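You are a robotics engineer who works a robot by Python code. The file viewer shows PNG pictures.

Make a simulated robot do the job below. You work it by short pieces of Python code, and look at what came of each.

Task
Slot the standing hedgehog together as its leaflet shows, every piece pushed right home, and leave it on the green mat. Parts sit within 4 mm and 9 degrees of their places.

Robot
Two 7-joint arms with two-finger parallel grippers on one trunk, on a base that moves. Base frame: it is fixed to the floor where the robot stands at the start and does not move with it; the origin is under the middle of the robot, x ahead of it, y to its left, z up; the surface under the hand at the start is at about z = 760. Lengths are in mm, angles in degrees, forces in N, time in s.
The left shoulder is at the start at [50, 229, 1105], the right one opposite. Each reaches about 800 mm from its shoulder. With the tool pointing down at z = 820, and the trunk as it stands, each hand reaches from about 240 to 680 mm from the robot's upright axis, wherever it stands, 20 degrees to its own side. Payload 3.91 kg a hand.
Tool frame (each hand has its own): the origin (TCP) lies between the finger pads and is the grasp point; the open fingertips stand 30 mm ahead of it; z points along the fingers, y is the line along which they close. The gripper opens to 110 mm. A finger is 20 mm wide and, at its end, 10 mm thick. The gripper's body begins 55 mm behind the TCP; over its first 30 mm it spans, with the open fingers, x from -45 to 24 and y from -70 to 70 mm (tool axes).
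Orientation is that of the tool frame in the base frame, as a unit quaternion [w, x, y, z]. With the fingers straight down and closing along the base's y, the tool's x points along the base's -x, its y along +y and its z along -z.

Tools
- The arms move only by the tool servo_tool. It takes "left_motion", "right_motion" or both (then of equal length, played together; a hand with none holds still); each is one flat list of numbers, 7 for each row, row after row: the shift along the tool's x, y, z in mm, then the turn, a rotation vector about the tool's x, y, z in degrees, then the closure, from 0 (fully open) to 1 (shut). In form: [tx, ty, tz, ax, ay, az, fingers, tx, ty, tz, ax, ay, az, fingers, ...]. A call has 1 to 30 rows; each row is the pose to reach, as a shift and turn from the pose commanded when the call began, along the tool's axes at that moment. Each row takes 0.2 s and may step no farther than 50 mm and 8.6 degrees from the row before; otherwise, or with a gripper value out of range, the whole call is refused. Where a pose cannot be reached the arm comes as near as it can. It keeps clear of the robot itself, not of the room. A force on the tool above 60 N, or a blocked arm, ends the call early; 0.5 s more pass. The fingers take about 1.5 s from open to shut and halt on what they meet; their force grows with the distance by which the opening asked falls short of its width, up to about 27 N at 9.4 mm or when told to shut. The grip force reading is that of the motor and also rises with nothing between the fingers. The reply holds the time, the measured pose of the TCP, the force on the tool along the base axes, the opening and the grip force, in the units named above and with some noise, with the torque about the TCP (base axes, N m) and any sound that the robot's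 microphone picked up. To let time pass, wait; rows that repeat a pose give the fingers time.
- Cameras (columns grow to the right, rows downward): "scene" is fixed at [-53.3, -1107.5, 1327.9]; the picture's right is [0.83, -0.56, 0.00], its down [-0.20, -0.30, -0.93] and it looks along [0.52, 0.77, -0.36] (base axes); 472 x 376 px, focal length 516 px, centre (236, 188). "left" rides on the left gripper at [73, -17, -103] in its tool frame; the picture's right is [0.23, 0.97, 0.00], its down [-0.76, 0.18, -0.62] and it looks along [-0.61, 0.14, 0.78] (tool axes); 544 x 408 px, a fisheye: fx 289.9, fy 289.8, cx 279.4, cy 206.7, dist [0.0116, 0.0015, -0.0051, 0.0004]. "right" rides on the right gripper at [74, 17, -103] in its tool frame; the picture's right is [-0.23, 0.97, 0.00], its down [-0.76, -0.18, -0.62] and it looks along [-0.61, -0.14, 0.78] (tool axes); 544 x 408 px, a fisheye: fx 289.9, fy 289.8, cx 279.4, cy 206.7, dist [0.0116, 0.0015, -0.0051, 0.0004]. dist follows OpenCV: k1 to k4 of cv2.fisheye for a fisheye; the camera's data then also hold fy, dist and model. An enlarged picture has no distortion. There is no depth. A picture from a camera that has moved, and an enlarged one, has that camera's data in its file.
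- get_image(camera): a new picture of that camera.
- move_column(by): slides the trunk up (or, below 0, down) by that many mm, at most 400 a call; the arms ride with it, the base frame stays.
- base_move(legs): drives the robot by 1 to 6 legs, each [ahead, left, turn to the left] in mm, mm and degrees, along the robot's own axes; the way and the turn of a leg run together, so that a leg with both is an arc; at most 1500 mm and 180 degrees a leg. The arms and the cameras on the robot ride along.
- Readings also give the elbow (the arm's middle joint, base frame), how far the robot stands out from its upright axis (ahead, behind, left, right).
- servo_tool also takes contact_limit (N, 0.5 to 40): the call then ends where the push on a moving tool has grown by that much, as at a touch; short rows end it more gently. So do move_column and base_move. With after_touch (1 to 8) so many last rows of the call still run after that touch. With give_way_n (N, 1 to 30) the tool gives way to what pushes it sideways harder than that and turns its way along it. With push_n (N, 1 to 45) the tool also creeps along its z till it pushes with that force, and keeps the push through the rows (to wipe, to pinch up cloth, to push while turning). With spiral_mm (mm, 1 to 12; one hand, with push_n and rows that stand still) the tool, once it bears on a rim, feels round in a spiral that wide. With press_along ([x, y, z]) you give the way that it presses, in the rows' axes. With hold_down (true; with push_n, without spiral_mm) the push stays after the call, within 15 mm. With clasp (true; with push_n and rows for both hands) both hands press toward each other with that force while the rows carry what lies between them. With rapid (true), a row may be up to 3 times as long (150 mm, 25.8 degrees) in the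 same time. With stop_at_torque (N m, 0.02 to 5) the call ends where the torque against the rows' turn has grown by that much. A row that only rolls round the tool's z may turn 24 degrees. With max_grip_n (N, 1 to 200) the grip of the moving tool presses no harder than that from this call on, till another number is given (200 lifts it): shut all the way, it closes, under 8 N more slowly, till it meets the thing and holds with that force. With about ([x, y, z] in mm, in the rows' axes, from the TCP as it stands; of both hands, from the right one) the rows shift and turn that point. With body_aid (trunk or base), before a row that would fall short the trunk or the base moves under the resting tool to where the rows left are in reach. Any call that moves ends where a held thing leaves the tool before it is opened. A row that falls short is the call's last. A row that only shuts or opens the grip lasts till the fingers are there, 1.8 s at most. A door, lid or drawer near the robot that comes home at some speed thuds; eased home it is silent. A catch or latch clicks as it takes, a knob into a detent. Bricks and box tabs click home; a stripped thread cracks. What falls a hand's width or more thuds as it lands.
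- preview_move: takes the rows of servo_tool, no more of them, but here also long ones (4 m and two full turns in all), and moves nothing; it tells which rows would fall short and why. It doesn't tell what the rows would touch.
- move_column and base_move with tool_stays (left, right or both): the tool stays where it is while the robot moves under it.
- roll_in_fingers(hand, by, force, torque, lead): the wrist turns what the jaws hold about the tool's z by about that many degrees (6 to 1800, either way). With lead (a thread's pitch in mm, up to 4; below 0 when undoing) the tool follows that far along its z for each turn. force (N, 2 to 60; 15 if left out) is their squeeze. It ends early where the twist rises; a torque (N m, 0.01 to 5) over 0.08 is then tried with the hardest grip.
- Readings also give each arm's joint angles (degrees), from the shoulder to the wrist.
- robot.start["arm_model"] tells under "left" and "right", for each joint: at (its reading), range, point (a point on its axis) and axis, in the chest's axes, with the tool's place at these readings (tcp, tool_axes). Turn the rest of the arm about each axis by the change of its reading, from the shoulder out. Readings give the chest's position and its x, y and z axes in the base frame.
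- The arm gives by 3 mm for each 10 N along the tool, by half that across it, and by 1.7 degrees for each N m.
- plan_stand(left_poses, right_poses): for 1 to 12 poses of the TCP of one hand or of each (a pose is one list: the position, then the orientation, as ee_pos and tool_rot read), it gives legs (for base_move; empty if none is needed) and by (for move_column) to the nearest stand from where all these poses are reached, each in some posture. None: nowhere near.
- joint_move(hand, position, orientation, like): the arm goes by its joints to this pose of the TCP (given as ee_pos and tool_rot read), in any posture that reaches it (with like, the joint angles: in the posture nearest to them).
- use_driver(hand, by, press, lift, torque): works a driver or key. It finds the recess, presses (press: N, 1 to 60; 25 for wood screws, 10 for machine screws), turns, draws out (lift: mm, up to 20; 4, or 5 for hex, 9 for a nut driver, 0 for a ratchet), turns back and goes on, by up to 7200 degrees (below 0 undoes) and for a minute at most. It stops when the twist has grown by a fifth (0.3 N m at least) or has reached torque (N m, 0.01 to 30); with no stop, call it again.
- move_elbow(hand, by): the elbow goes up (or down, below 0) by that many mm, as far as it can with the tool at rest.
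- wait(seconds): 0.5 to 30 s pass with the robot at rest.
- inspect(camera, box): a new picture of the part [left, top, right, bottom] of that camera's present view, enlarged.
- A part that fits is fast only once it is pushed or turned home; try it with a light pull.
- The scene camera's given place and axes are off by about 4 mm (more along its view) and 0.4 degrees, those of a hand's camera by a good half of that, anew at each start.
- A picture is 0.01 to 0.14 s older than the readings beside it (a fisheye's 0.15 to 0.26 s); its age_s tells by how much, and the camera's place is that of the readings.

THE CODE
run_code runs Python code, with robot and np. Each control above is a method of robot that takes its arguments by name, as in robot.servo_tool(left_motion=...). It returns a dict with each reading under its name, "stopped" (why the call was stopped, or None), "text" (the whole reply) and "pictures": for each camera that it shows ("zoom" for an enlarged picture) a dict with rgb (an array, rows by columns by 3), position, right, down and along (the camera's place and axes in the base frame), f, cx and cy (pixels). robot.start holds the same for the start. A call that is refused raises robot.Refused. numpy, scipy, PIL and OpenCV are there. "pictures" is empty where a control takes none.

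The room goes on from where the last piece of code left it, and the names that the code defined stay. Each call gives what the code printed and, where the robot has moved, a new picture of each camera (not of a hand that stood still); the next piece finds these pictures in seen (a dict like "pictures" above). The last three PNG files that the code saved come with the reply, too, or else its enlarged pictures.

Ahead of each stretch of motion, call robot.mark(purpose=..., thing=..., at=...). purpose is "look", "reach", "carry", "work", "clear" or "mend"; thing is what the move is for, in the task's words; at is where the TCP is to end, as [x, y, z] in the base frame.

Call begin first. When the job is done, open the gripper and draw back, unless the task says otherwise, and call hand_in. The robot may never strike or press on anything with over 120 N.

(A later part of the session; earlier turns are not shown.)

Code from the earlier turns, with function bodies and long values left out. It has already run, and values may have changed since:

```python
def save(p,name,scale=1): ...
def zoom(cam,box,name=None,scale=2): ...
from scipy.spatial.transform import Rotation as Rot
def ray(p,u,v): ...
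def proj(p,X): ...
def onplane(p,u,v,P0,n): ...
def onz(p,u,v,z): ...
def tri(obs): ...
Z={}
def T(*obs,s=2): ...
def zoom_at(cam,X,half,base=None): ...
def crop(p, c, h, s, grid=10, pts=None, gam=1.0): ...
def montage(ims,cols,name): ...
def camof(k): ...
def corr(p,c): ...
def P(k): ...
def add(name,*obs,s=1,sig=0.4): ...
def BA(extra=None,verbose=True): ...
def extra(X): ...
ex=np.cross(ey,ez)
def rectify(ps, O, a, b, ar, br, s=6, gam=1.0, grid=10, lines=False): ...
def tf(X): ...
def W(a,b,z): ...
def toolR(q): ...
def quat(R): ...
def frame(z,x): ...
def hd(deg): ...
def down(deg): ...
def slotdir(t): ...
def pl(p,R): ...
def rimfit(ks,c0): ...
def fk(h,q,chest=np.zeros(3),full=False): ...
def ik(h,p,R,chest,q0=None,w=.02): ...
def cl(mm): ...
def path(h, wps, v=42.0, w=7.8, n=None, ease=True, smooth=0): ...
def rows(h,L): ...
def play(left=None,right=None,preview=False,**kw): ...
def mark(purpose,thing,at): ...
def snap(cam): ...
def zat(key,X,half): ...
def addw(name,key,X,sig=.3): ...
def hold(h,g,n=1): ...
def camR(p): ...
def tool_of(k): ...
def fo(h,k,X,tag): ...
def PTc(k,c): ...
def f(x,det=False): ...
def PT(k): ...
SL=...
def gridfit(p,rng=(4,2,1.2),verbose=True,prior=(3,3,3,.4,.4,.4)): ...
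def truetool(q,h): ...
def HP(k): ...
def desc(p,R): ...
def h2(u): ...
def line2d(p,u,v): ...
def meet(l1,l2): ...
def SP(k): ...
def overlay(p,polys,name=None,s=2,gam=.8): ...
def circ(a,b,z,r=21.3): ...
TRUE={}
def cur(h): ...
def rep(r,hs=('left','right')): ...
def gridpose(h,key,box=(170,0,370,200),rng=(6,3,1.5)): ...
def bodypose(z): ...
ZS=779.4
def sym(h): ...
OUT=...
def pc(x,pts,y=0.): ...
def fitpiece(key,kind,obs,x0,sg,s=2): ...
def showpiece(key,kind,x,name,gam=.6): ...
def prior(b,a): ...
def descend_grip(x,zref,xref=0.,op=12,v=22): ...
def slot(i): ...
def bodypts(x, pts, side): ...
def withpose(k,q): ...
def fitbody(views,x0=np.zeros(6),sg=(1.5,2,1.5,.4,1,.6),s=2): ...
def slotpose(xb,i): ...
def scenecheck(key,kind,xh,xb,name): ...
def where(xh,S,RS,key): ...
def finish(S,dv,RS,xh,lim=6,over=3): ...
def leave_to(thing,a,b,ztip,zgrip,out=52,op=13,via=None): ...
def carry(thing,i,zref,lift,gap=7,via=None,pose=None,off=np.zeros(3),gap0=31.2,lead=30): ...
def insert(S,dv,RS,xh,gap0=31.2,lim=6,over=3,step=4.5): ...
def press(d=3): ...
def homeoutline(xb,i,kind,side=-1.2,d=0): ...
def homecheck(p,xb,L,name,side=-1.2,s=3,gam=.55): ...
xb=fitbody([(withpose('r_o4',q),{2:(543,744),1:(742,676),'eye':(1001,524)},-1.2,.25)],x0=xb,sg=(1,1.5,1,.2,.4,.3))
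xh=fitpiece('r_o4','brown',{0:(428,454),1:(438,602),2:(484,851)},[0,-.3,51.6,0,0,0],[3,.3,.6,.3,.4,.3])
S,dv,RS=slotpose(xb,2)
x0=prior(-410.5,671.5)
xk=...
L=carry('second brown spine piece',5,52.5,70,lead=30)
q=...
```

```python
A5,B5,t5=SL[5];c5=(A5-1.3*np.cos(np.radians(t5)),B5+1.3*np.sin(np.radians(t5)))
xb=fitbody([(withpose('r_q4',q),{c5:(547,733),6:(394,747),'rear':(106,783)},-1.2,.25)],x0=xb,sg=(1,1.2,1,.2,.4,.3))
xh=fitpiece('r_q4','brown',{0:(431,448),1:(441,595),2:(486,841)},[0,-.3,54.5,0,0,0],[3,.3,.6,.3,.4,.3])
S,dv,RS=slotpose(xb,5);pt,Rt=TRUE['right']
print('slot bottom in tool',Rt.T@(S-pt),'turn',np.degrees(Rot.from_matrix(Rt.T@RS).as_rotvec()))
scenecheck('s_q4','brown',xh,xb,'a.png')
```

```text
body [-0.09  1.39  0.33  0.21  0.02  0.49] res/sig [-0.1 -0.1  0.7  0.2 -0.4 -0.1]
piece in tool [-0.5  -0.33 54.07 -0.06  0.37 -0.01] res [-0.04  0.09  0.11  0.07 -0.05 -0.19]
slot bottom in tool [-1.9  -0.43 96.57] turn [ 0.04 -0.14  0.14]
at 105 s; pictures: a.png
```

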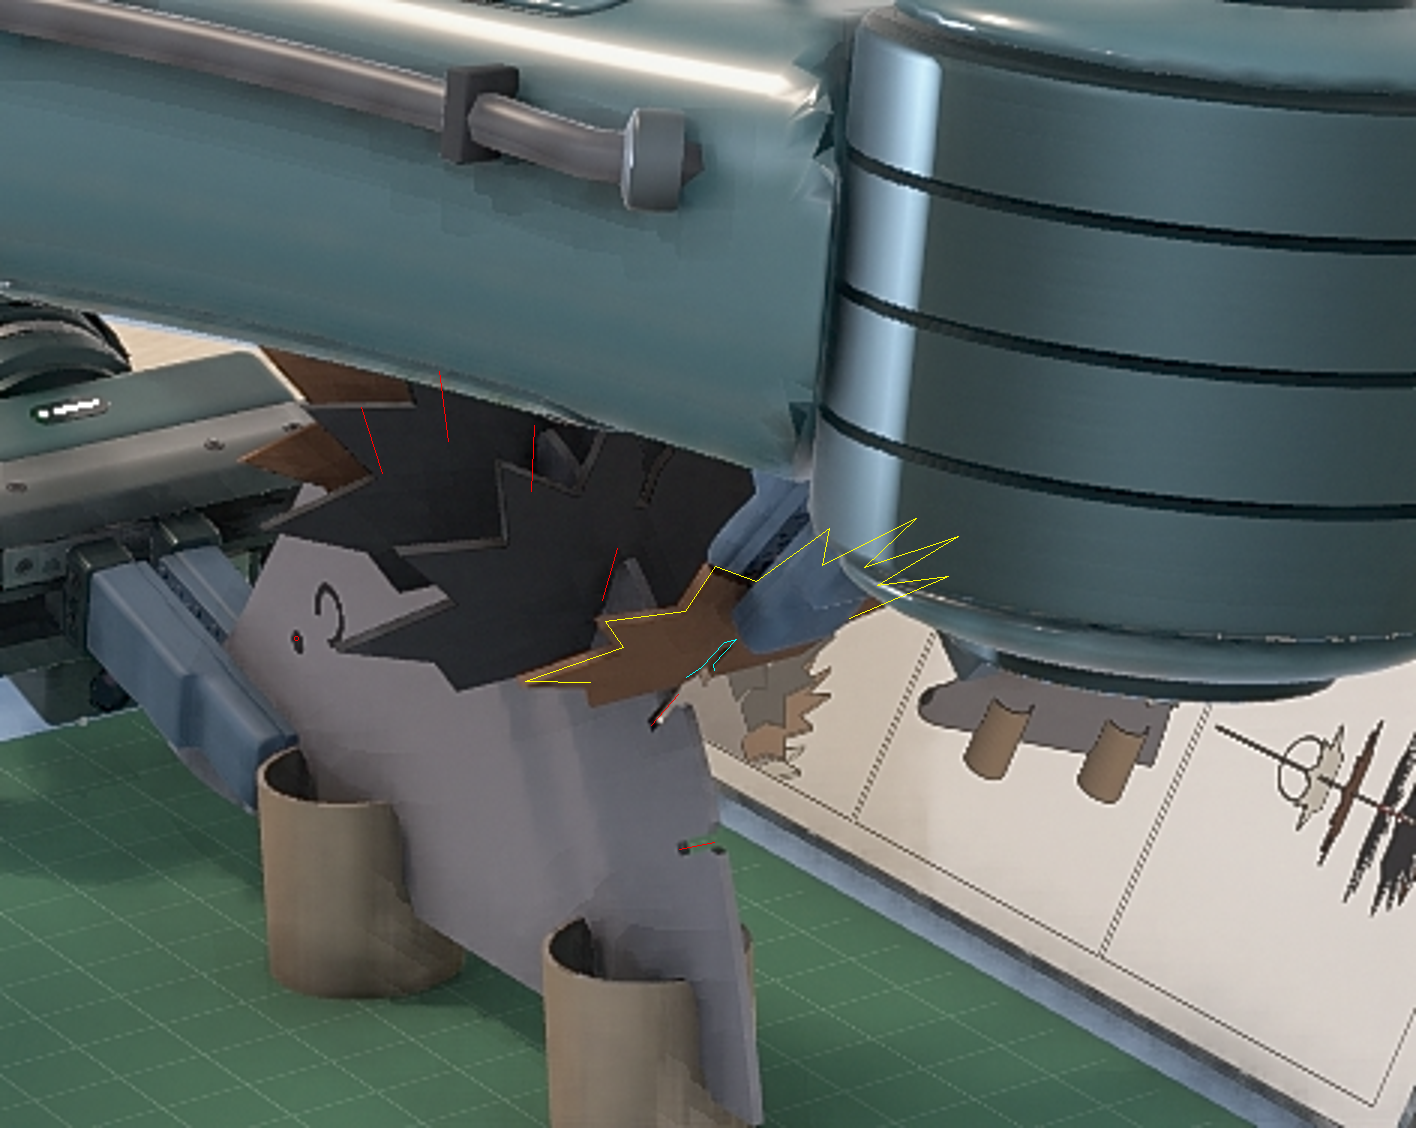

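```python
mark('work','second brown spine piece',S+dv*54)
r=insert(S,dv,RS,xh,over=4)
q=where(xh,S,RS,'r_q5')
Z['r_q6']=zoom('right',[210,0,350,190],'a.png');Z['s_q6']=zoom('scene',[135,145,215,225],'b.png')
```

```text
start offset [  1.3    0.07 -42.5 ] turn [ 0.   -0.01  0.  ]
t 107.8 stopped: stopped in row 11 (right hand): the force on the tool changed by as much as was asked; the commanded pose now lies on the row's line, as far along as the tool got
  right tf [519.69 -79.   892.5 ] z [-0.007, 0.741, -0.672] F [-0.2  -0.09  1.3 ] Tq [0.05, 0.0, 0.02] open 2.3 gf 27.4 q [  85.   66. -102.  130.  -69.   39. -136.]
gridfit n 468 med res 0.038 shift [ 0.36 -3.3   0.69] rot [ 0.29  0.05 -0.16]
right grid p [518.27 -80.41 892.75]  x [-0.9999, -0.0102, 0.0014] z [-0.0085, 0.7405, -0.672]
piece ref from slot bottom (x,y,depth short) [-0.32  0.22 -0.84]
at 108 s; pictures: scene, right, a.png, b.png
```

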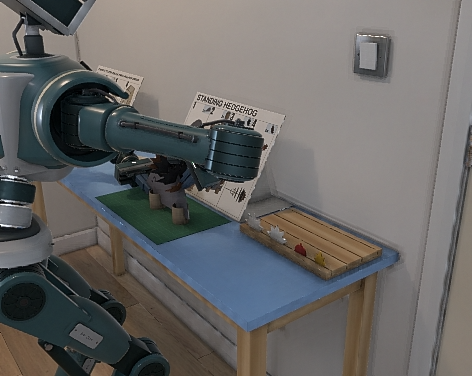

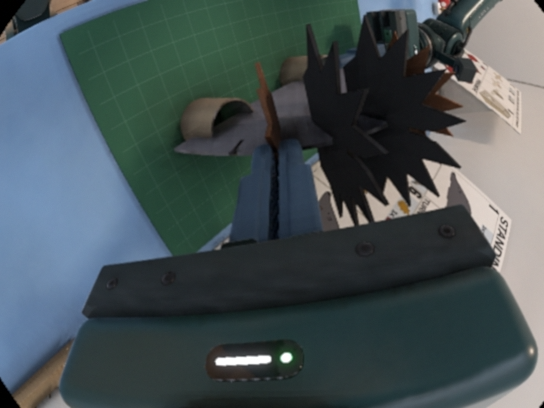

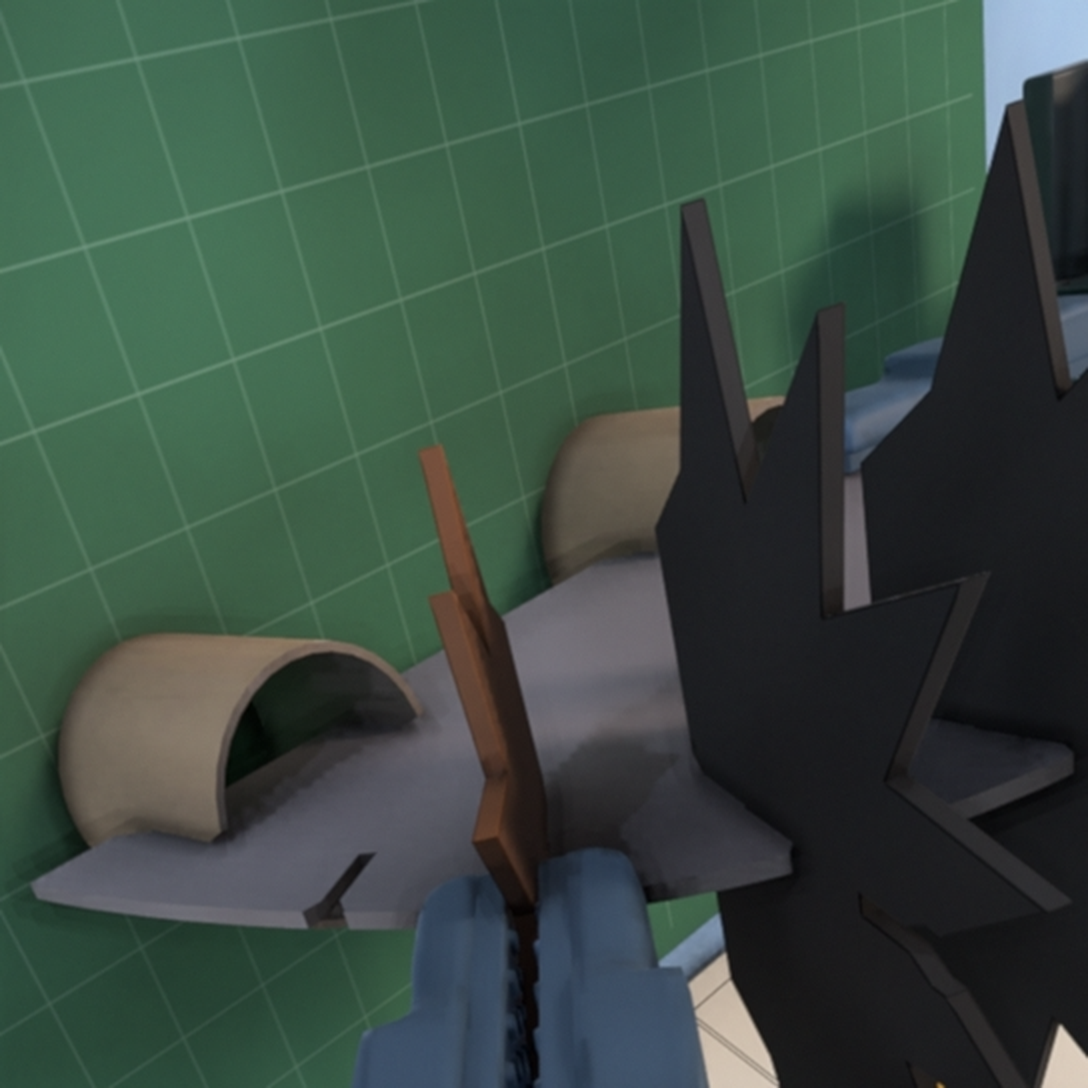

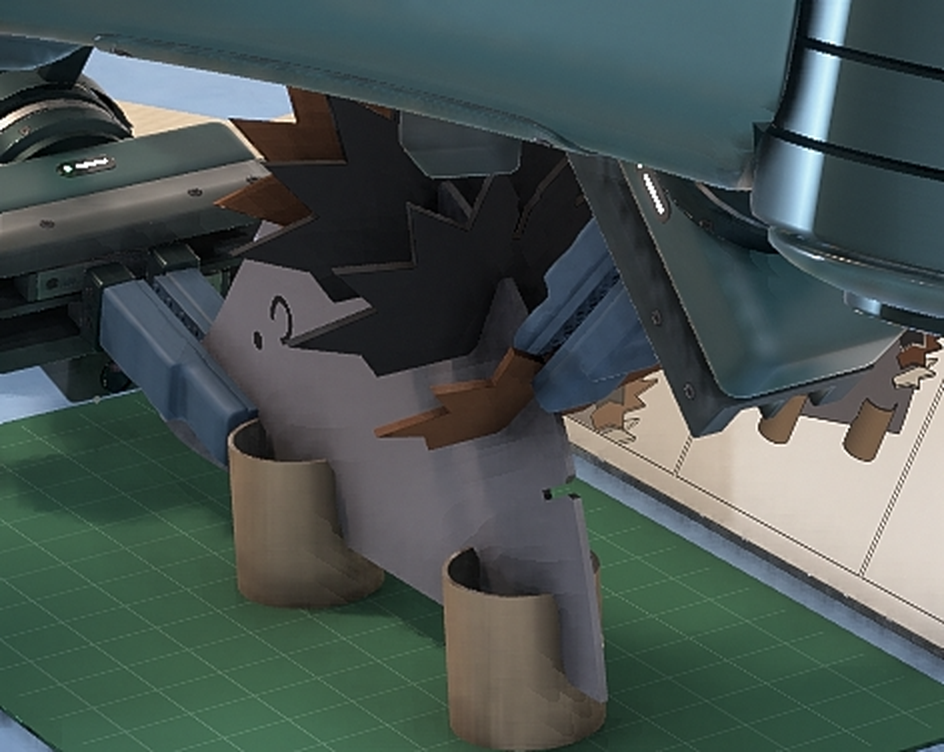

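```python
leave_to('first white spine piece',623.5,-210,817,829,out=45)
Z['r_u1']=zoom('right',[200,0,360,190],'a.png')
Z['s_d4']=zoom('scene',[130,135,220,225]);homecheck(SP('s_d4'),xb,[(3,'black'),(4,'black'),(2,'brown'),(5,'brown')],'b.png');
```

```text
t 108.4 stopped: None
  right tf [520.22 -78.22 890.2 ] z [-0.007, 0.741, -0.672] F [1.03 0.76 0.3 ] Tq [0.03, 0.02, 0.01] open 13.1 gf 0.0 q [  84.   66. -102.  130.  -69.   39. -136.]
t 112.2 stopped: None
  right tf [ 623.96 -209.9   865.5 ] z [0.0, 0.0, -1.0] F [ 0.38 -0.52  0.1 ] Tq [-0.01, 0.01, 0.02] open 21.2 gf 0.1 q [ 100.   52. -110.  108.  -88.   76.  -37.]
at 112 s; pictures: scene, right, a.png, b.png
```

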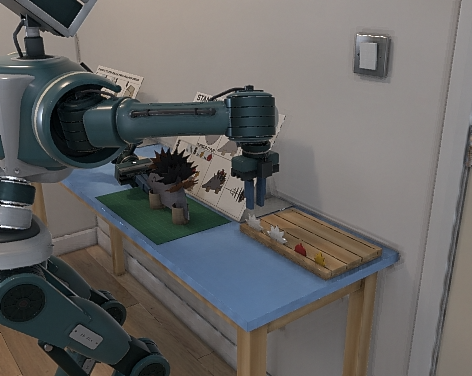

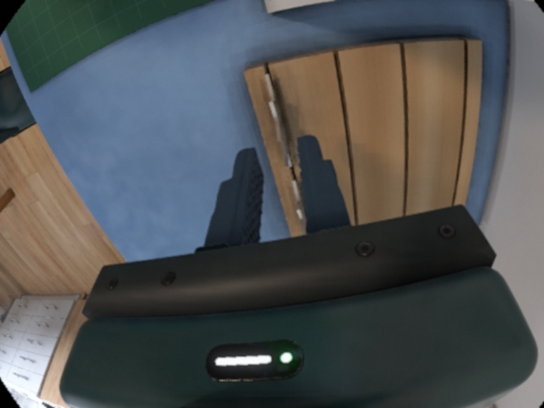

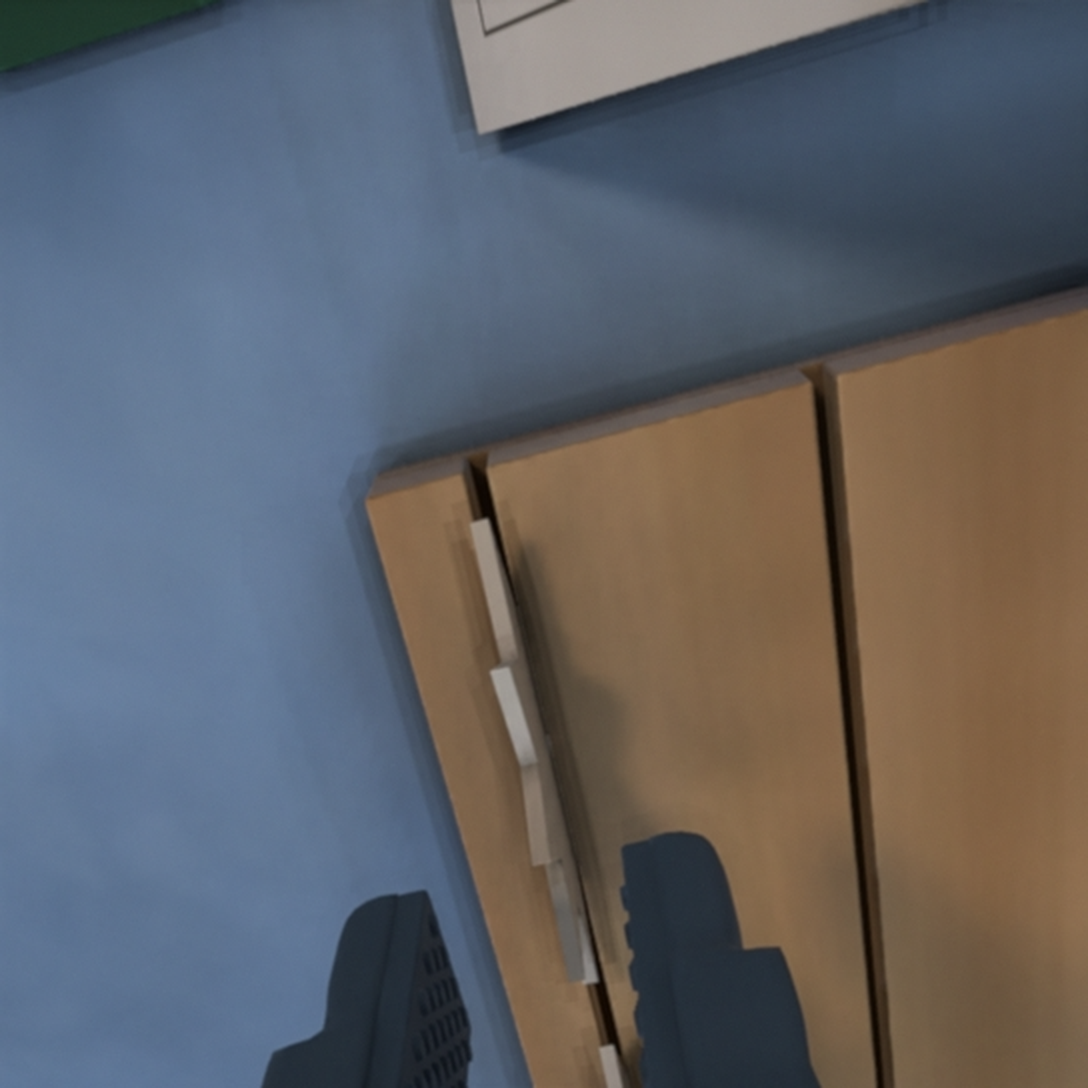

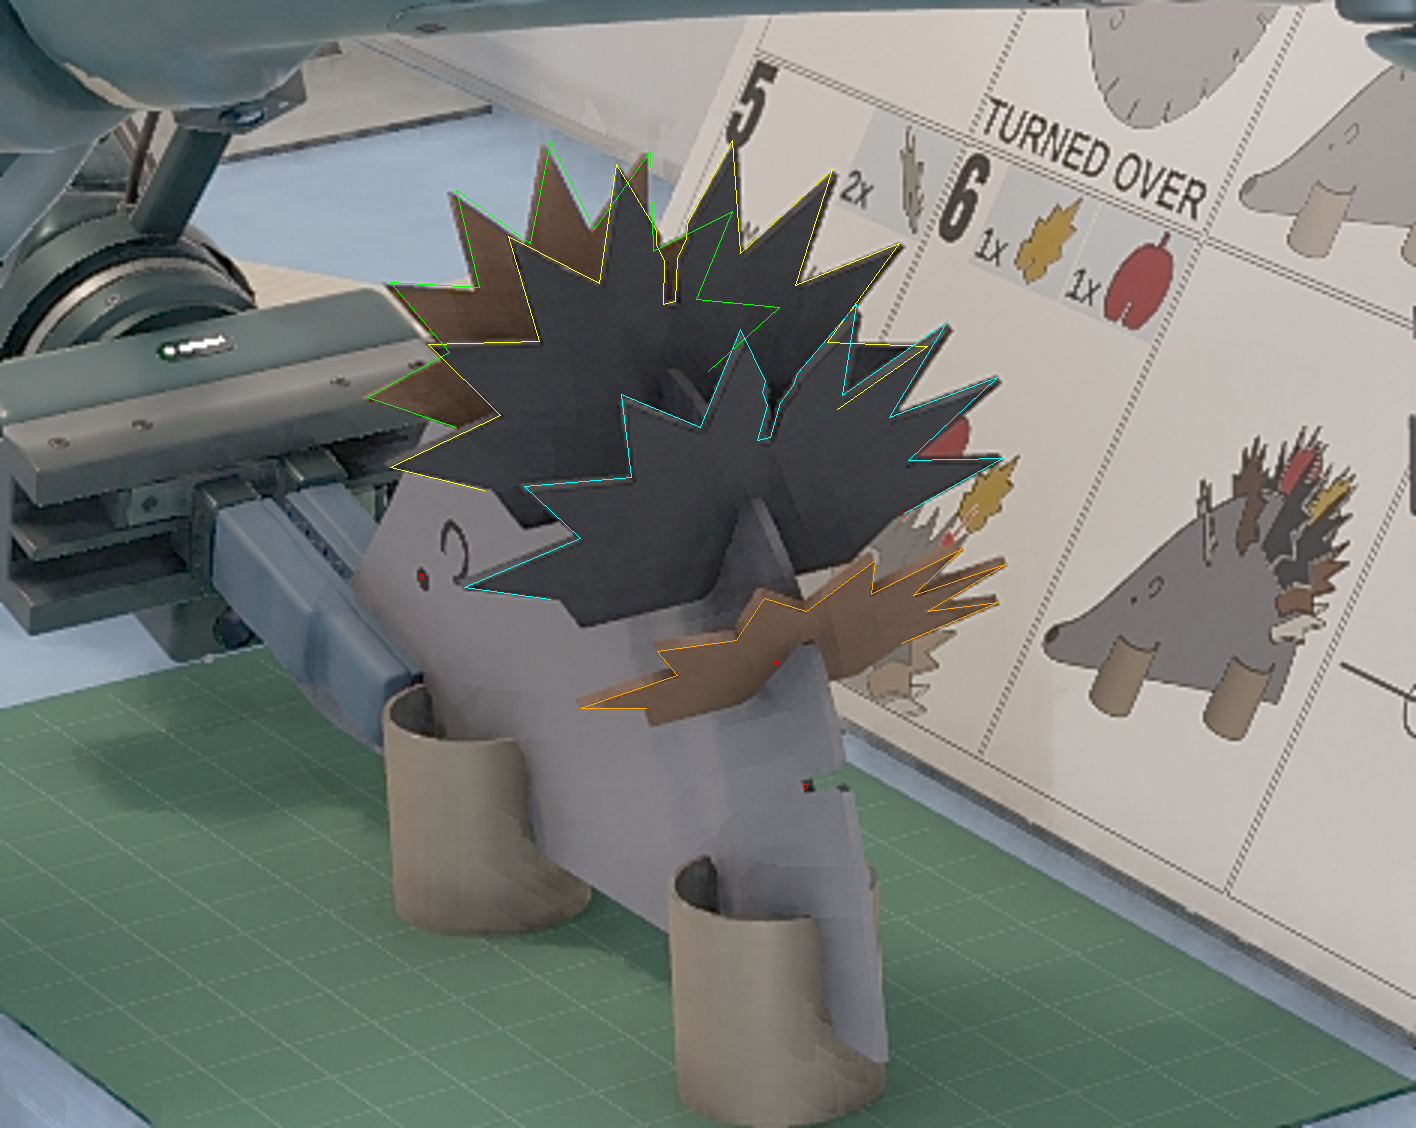

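```python
x0=prior(-210,623.5);x0[2]+=1;print(x0)
xk=fitpiece('r_u1','white',{0:(480,521),1:(500,669),2:(540,863),3:(575,982),4:(590,982)},x0,[5,5,.6,3,.4,.7])
descend_grip(xk,50.5)
Z['r_u2']=zoom('right',[210,0,350,190],'a.png')
S,dv,RS=slotpose(xb,1);p,R=cur('right');t=S+dv*(50.5+31.2+7)
mark('carry','first white spine piece',S+dv*50.5)
wp=[(p+[0,0,25],R,1.),(p+W(-10,0,80),down(100),1.),(W(560,-130,1015),down(145),1.),(W(522,-10,1042),frame(-slotdir(-8),hd(176)),1.),(W(517.5,105,1018),frame(-slotdir(-26),-ex),1.),(t+dv*22,RS,1.)]
L=[(p+[0,0,10],R,1.)]+path('right',wp,smooth=1,ease=False)+[(t+dv*9,RS,1.),(t+dv*2,RS,1.),(t,RS,1.)]
print(len(L));play(right=L,preview=True)
```

```text
[-0.11 -0.46 87.1   0.    0.   -0.03]
piece in tool [-0.68 -0.05 88.51 -0.47  0.06  0.41] res [-0.06 -0.4  -0.12 -0.05  0.05  0.26  0.14  0.08 -0.01  0.2 ]
t 114.5 stopped: None
  right tf [ 621.85 -210.2   827.9 ] z [0.0, 0.003, -1.0] F [0.24 0.99 1.3 ] Tq [-0.02, -0.04, 0.0] open 2.3 gf 26.8 q [  95.   51. -112.  107.  -92.   72.  -37.]
20
every row is in reach
at 115 s; pictures: scene, right, a.png
```

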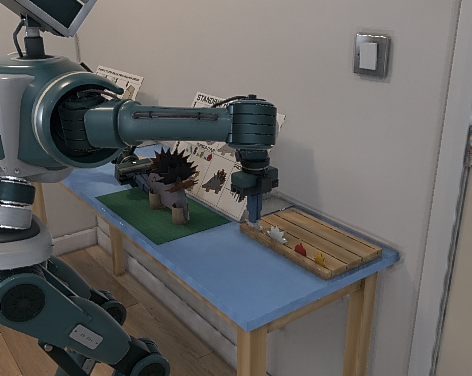

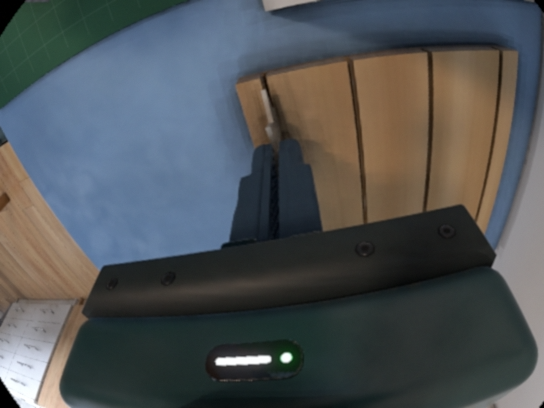

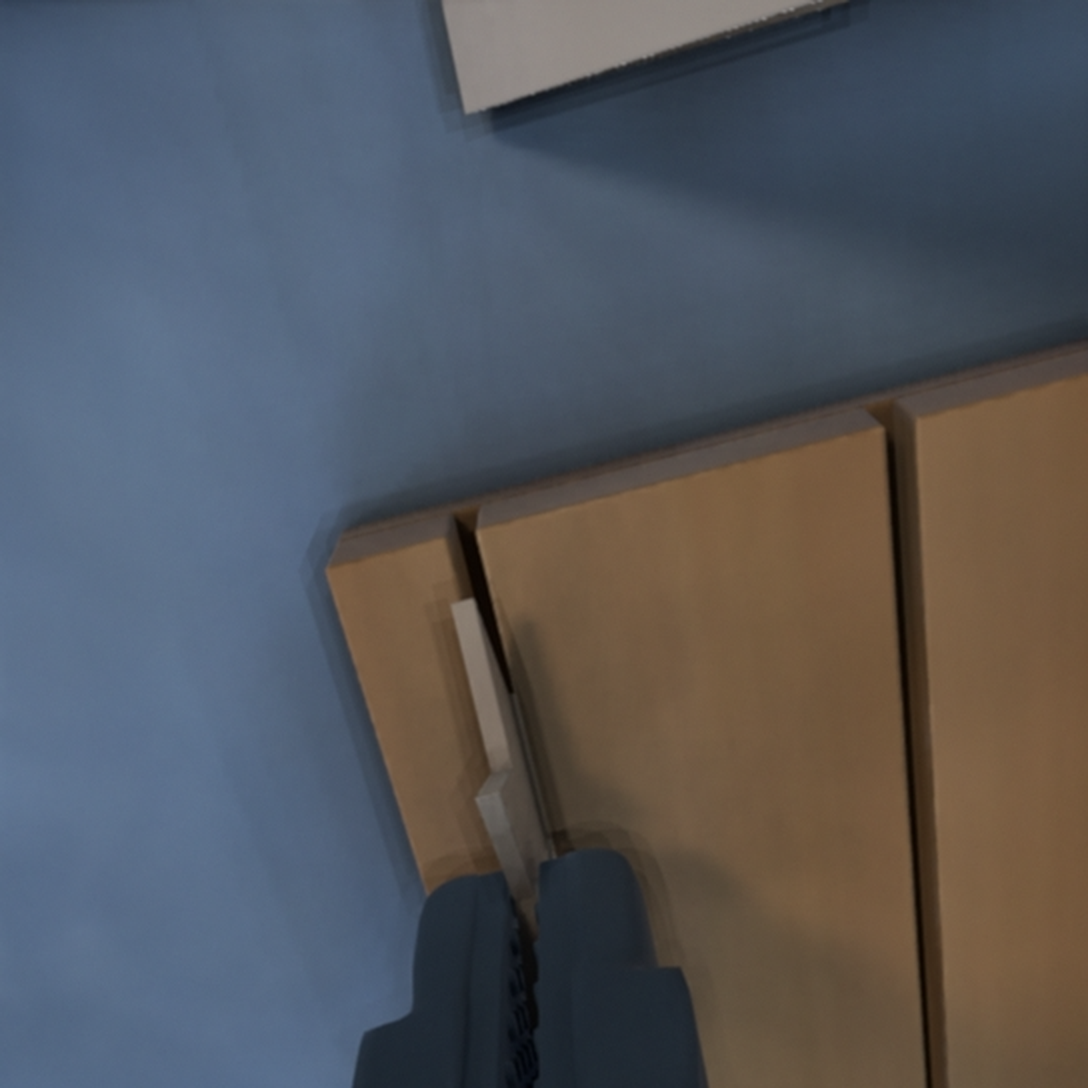

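```python
r=play(right=L);print(r['left_ee_pos'],r['left_contact_force'],r['chest position'],r['right_elbow'])
q=gridpose('right','r_u3',box=(150,0,400,230))
Z['r_u4']=zoom('right',[210,0,350,190],'a.png')
Z['s_u4']=zoom('scene',[115,115,205,205])
```

```text
t 118.8 stopped: None
  right tf [518.24 108.54 956.7 ] z [0.0, -0.508, -0.862] F [ 0.   0.  -0.3] Tq [0.01, 0.01, -0.04] open 2.3 gf 26.9 q [ 112.  -19. -105.   82.  -64.  102.  -89.]
[512.0, 165.3, 808.1] [0.0, -0.1, 0.1] [196.5, 51.0, 1101.9] [514.0, -61.9, 1207.6]
gridfit n 400 med res 0.011 shift [-3.2   1.93  0.9 ] rot [-0.17  0.09 -0.12]
right grid p [516.18 111.69 959.06]  x [-0.9998, -0.0187, 0.0048] z [0.0053, -0.5089, -0.8608]
at 119 s; pictures: scene, right, a.png
```

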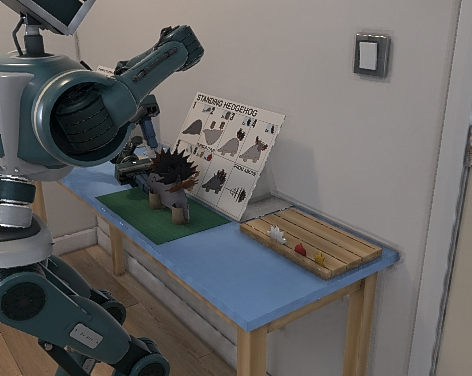

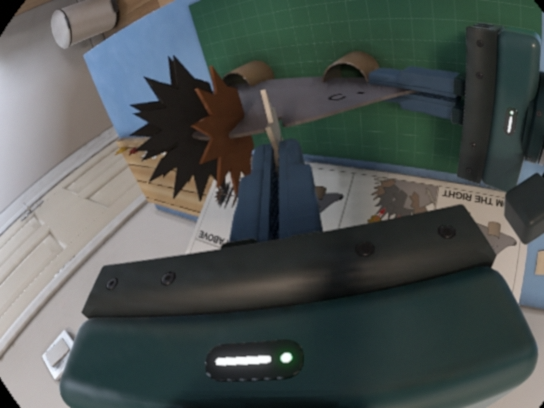

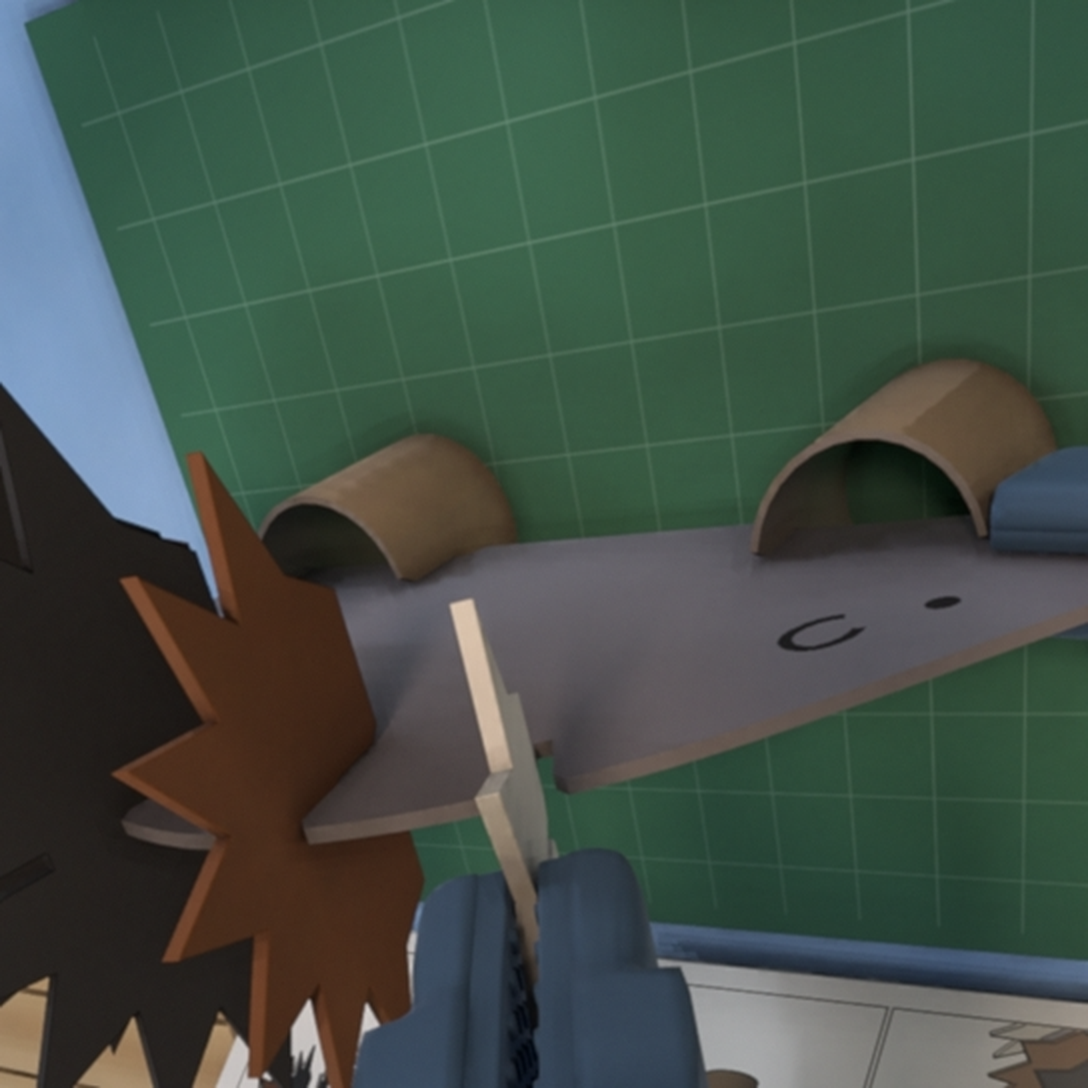

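```python
xb=fitbody([(withpose('r_u4',q),{1:(542,743),'eye':(943,602)},-1.2,.25)],x0=xb,sg=(1,1.2,1,.2,.4,.3))
xh=fitpiece('r_u4','white',{0:(461,602),1:(487,796)},[0,-.3,50,0,0,0],[3,.3,.6,.3,.4,.3])
S,dv,RS=slotpose(xb,1);pt,Rt=TRUE['right']
print('slot bottom in tool',Rt.T@(S-pt),'turn',np.degrees(Rot.from_matrix(Rt.T@RS).as_rotvec()))
scenecheck('s_u4','white',xh,xb,'a.png')
print(robot.preview_move(right_motion=[0,0,20,0,0,0,1,0,0,47,0,0,0,1])['text'])
```

```text
body [-0.23  2.06  1.14  0.28  0.12  0.54] res/sig [ 0.7 -0.3 -0.7  0.2]
piece in tool [-0.94 -0.52 49.75 -0.07  0.18 -0.11] res [ 0.06  0.08  0.03 -0.12]
slot bottom in tool [-0.34  0.59 88.68] turn [-0.37  0.13  0.54]
every row is in reach
at 119 s; pictures: scene, a.png
```

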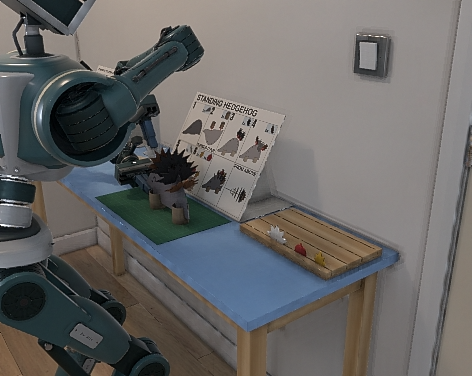

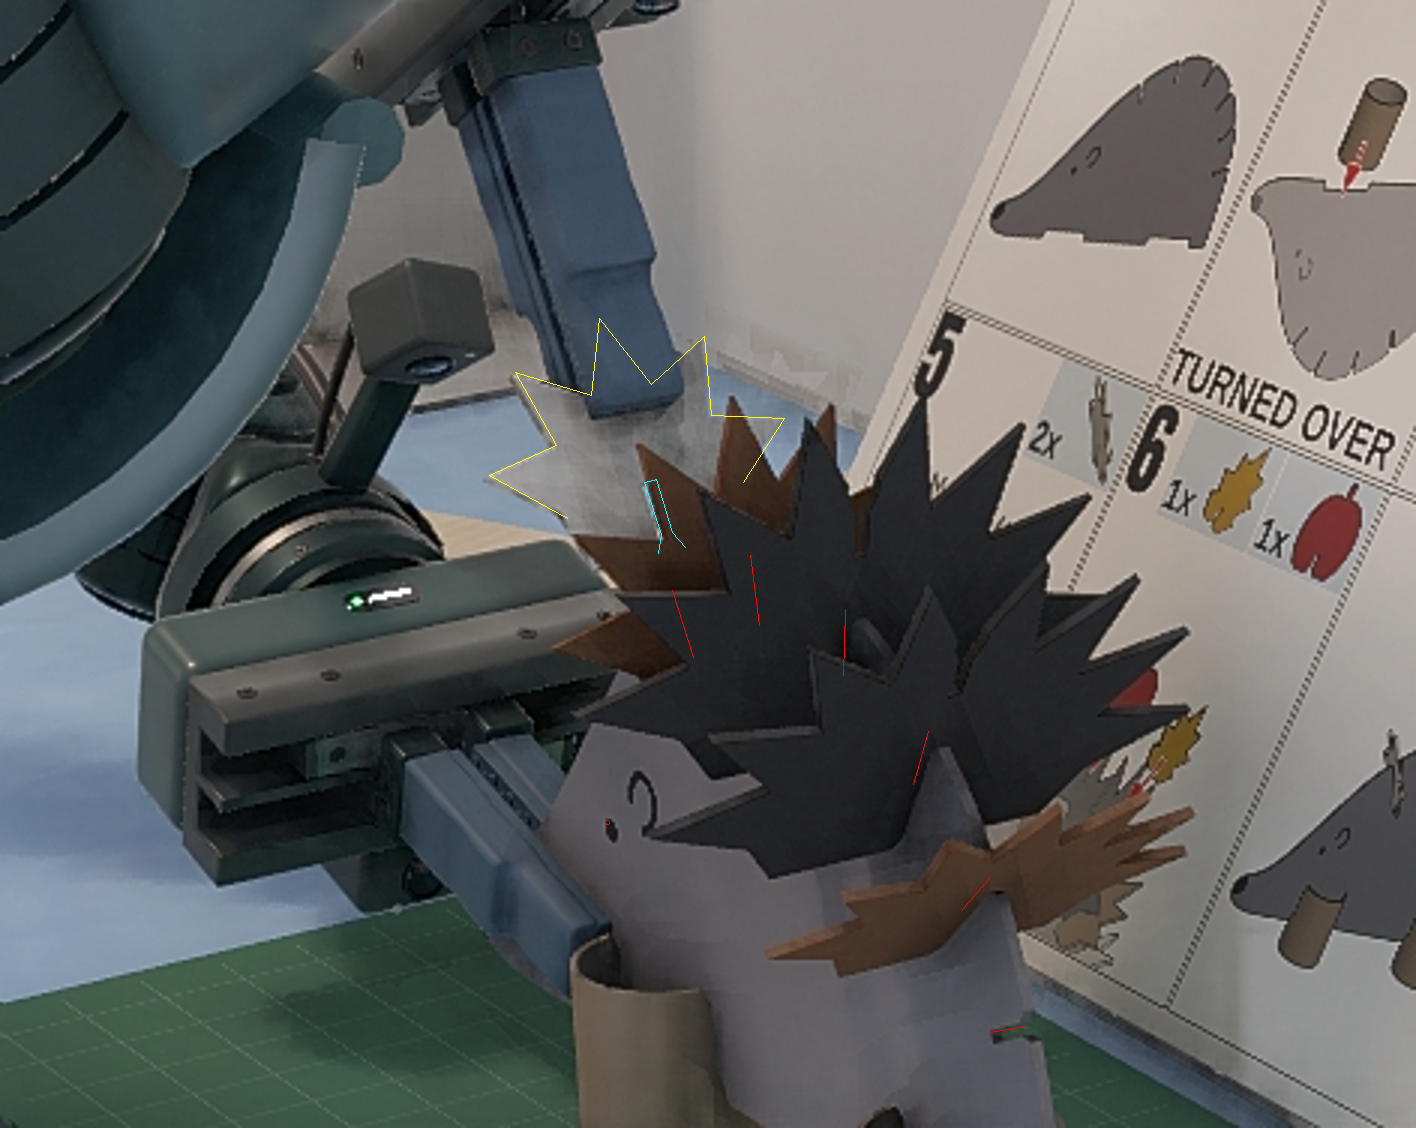

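```python
mark('work','first white spine piece',S+dv*50)
r=insert(S,dv,RS,xh,over=4)
q=where(xh,S,RS,'r_u5')
Z['r_u6']=zoom('right',[210,0,350,190],'a.png');Z['s_u6']=zoom('scene',[115,125,205,215],'b.png')
```

```text
start offset [ -0.52  -0.85 -38.93] turn [-0.   -0.    0.15]
t 120.3 stopped: stopped in row 5 (right hand): the force on the tool changed by as much as was asked; the commanded pose now lies on the row's line, as far along as the tool got
  right tf [517.32 103.37 944.4 ] z [0.0, -0.508, -0.862] F [-0.12 -0.5   0.6 ] Tq [-0.03, -0.02, 0.01] open 2.3 gf 26.8 q [ 111.  -18. -106.   84.  -65.  101.  -88.]
gridfit n 374 med res 0.016 shift [-1.86  2.35  0.43] rot [-0.1   0.28  0.02]
right grid p [514.99 104.17 945.36]  x [-0.9998, -0.0178, 0.0038] z [0.0057, -0.5076, -0.8615]
piece ref from slot bottom (x,y,depth short) [ 0.69 -0.37 23.32]
at 120 s; pictures: scene, right, a.png, b.png
```

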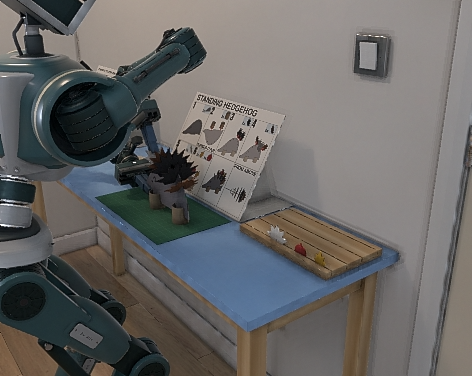

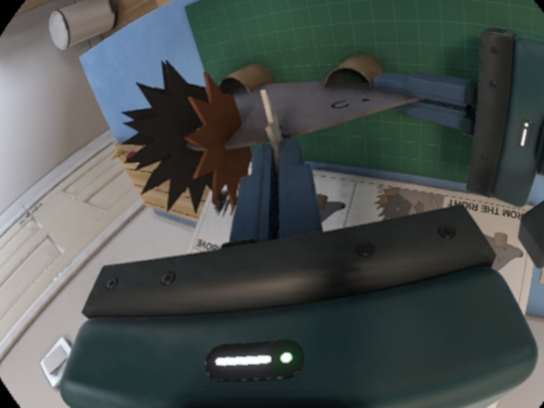

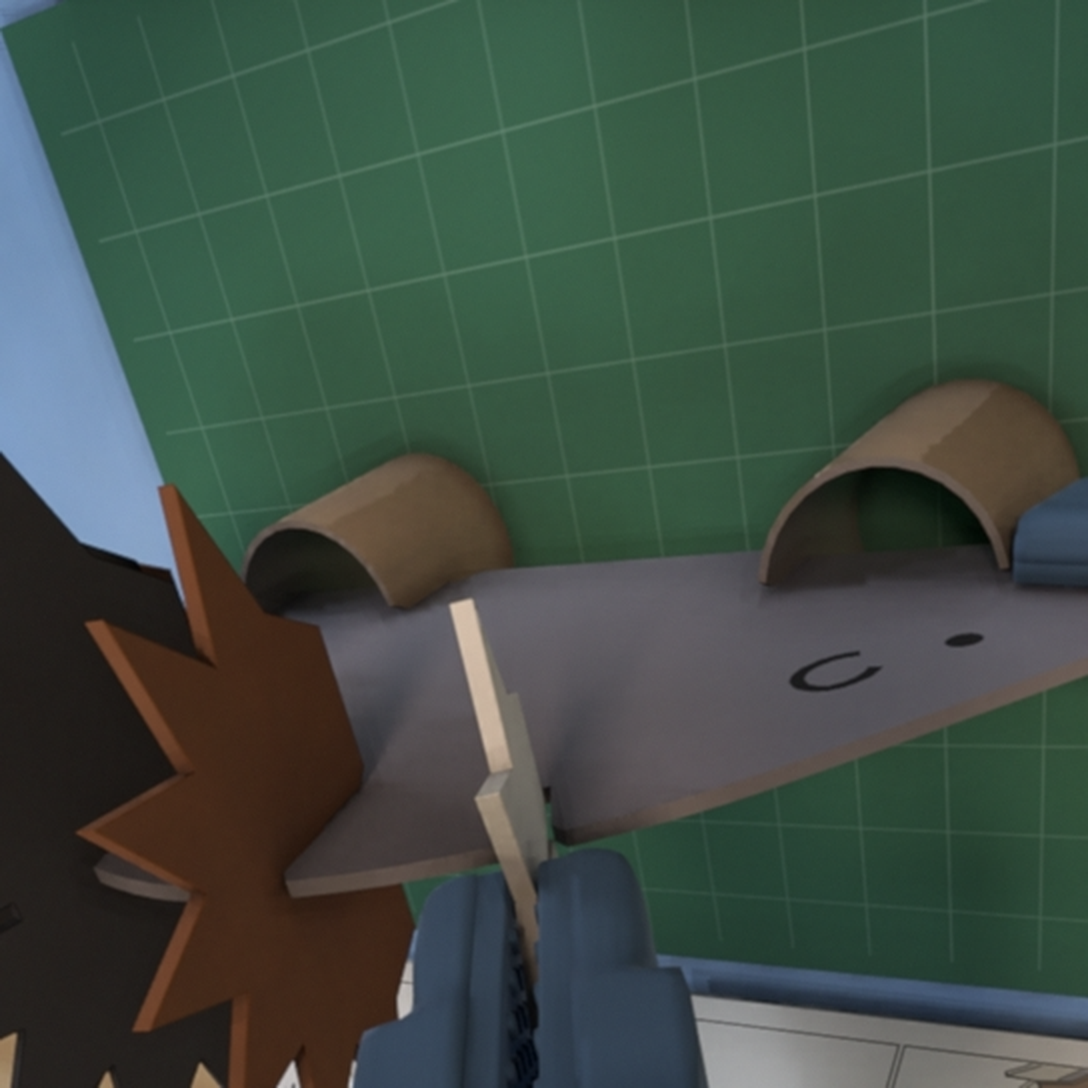

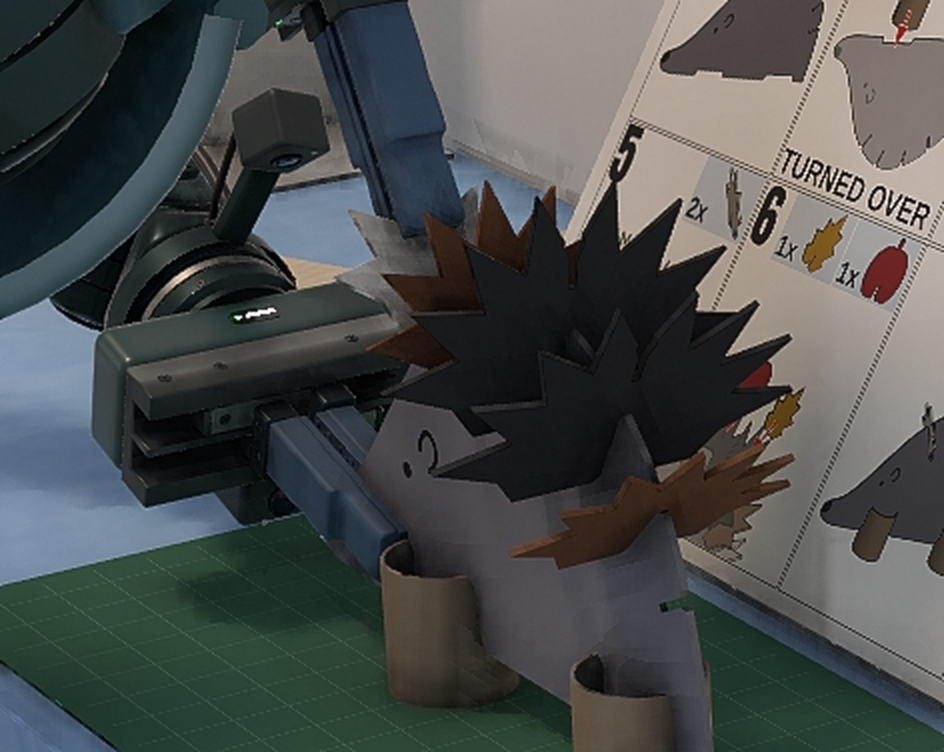

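```python
print(r['left_contact_force'],r['left_torque'],r['left_ee_pos'])
xb2=fitbody([(withpose('r_u6',q),{1:(541,789),'eye':(964,639)},-1.2,.25)],x0=xb,sg=(1,1.2,1,.2,.4,.3))
S2,dv2,RS2=slotpose(xb2,1);pt,Rt=TRUE['right'];print(RS2.T@(pt+Rt@xh[:3]-S2),np.degrees(Rot.from_matrix(Rt.T@RS2).as_rotvec()))
Z['r_u7']=zoom('right',[255,105,305,165])
po=[(pc(xh,OUT['white'],1.2),'yellow'),(pc(xh,[(-18,763.7),(-3.3,763.7),(-1.4,767.5),(-1.4,ZS),(1.4,ZS),(1.4,767.5),(3.3,763.7),(18,763.7)],1.2),'cyan')]
overlay(PT('r_u7'),po,'a.png');save(Z['r_u7'],'b.png',2)
Z['l_u7']=zoom('left',[150,0,450,20],'c.png')
```

```text
[-0.2, -0.1, 0.1] [-0.16, -0.01, 0.04] [512.0, 165.4, 808.1]
body [-0.67  2.13  1.09  0.29  0.    0.53] res/sig [ 0.2  0.2 -0.2 -0.1]
[  0.15  -0.44 -23.32] [-0.3   0.06  0.53]
at 120 s; pictures: a.png, b.png, c.png
```

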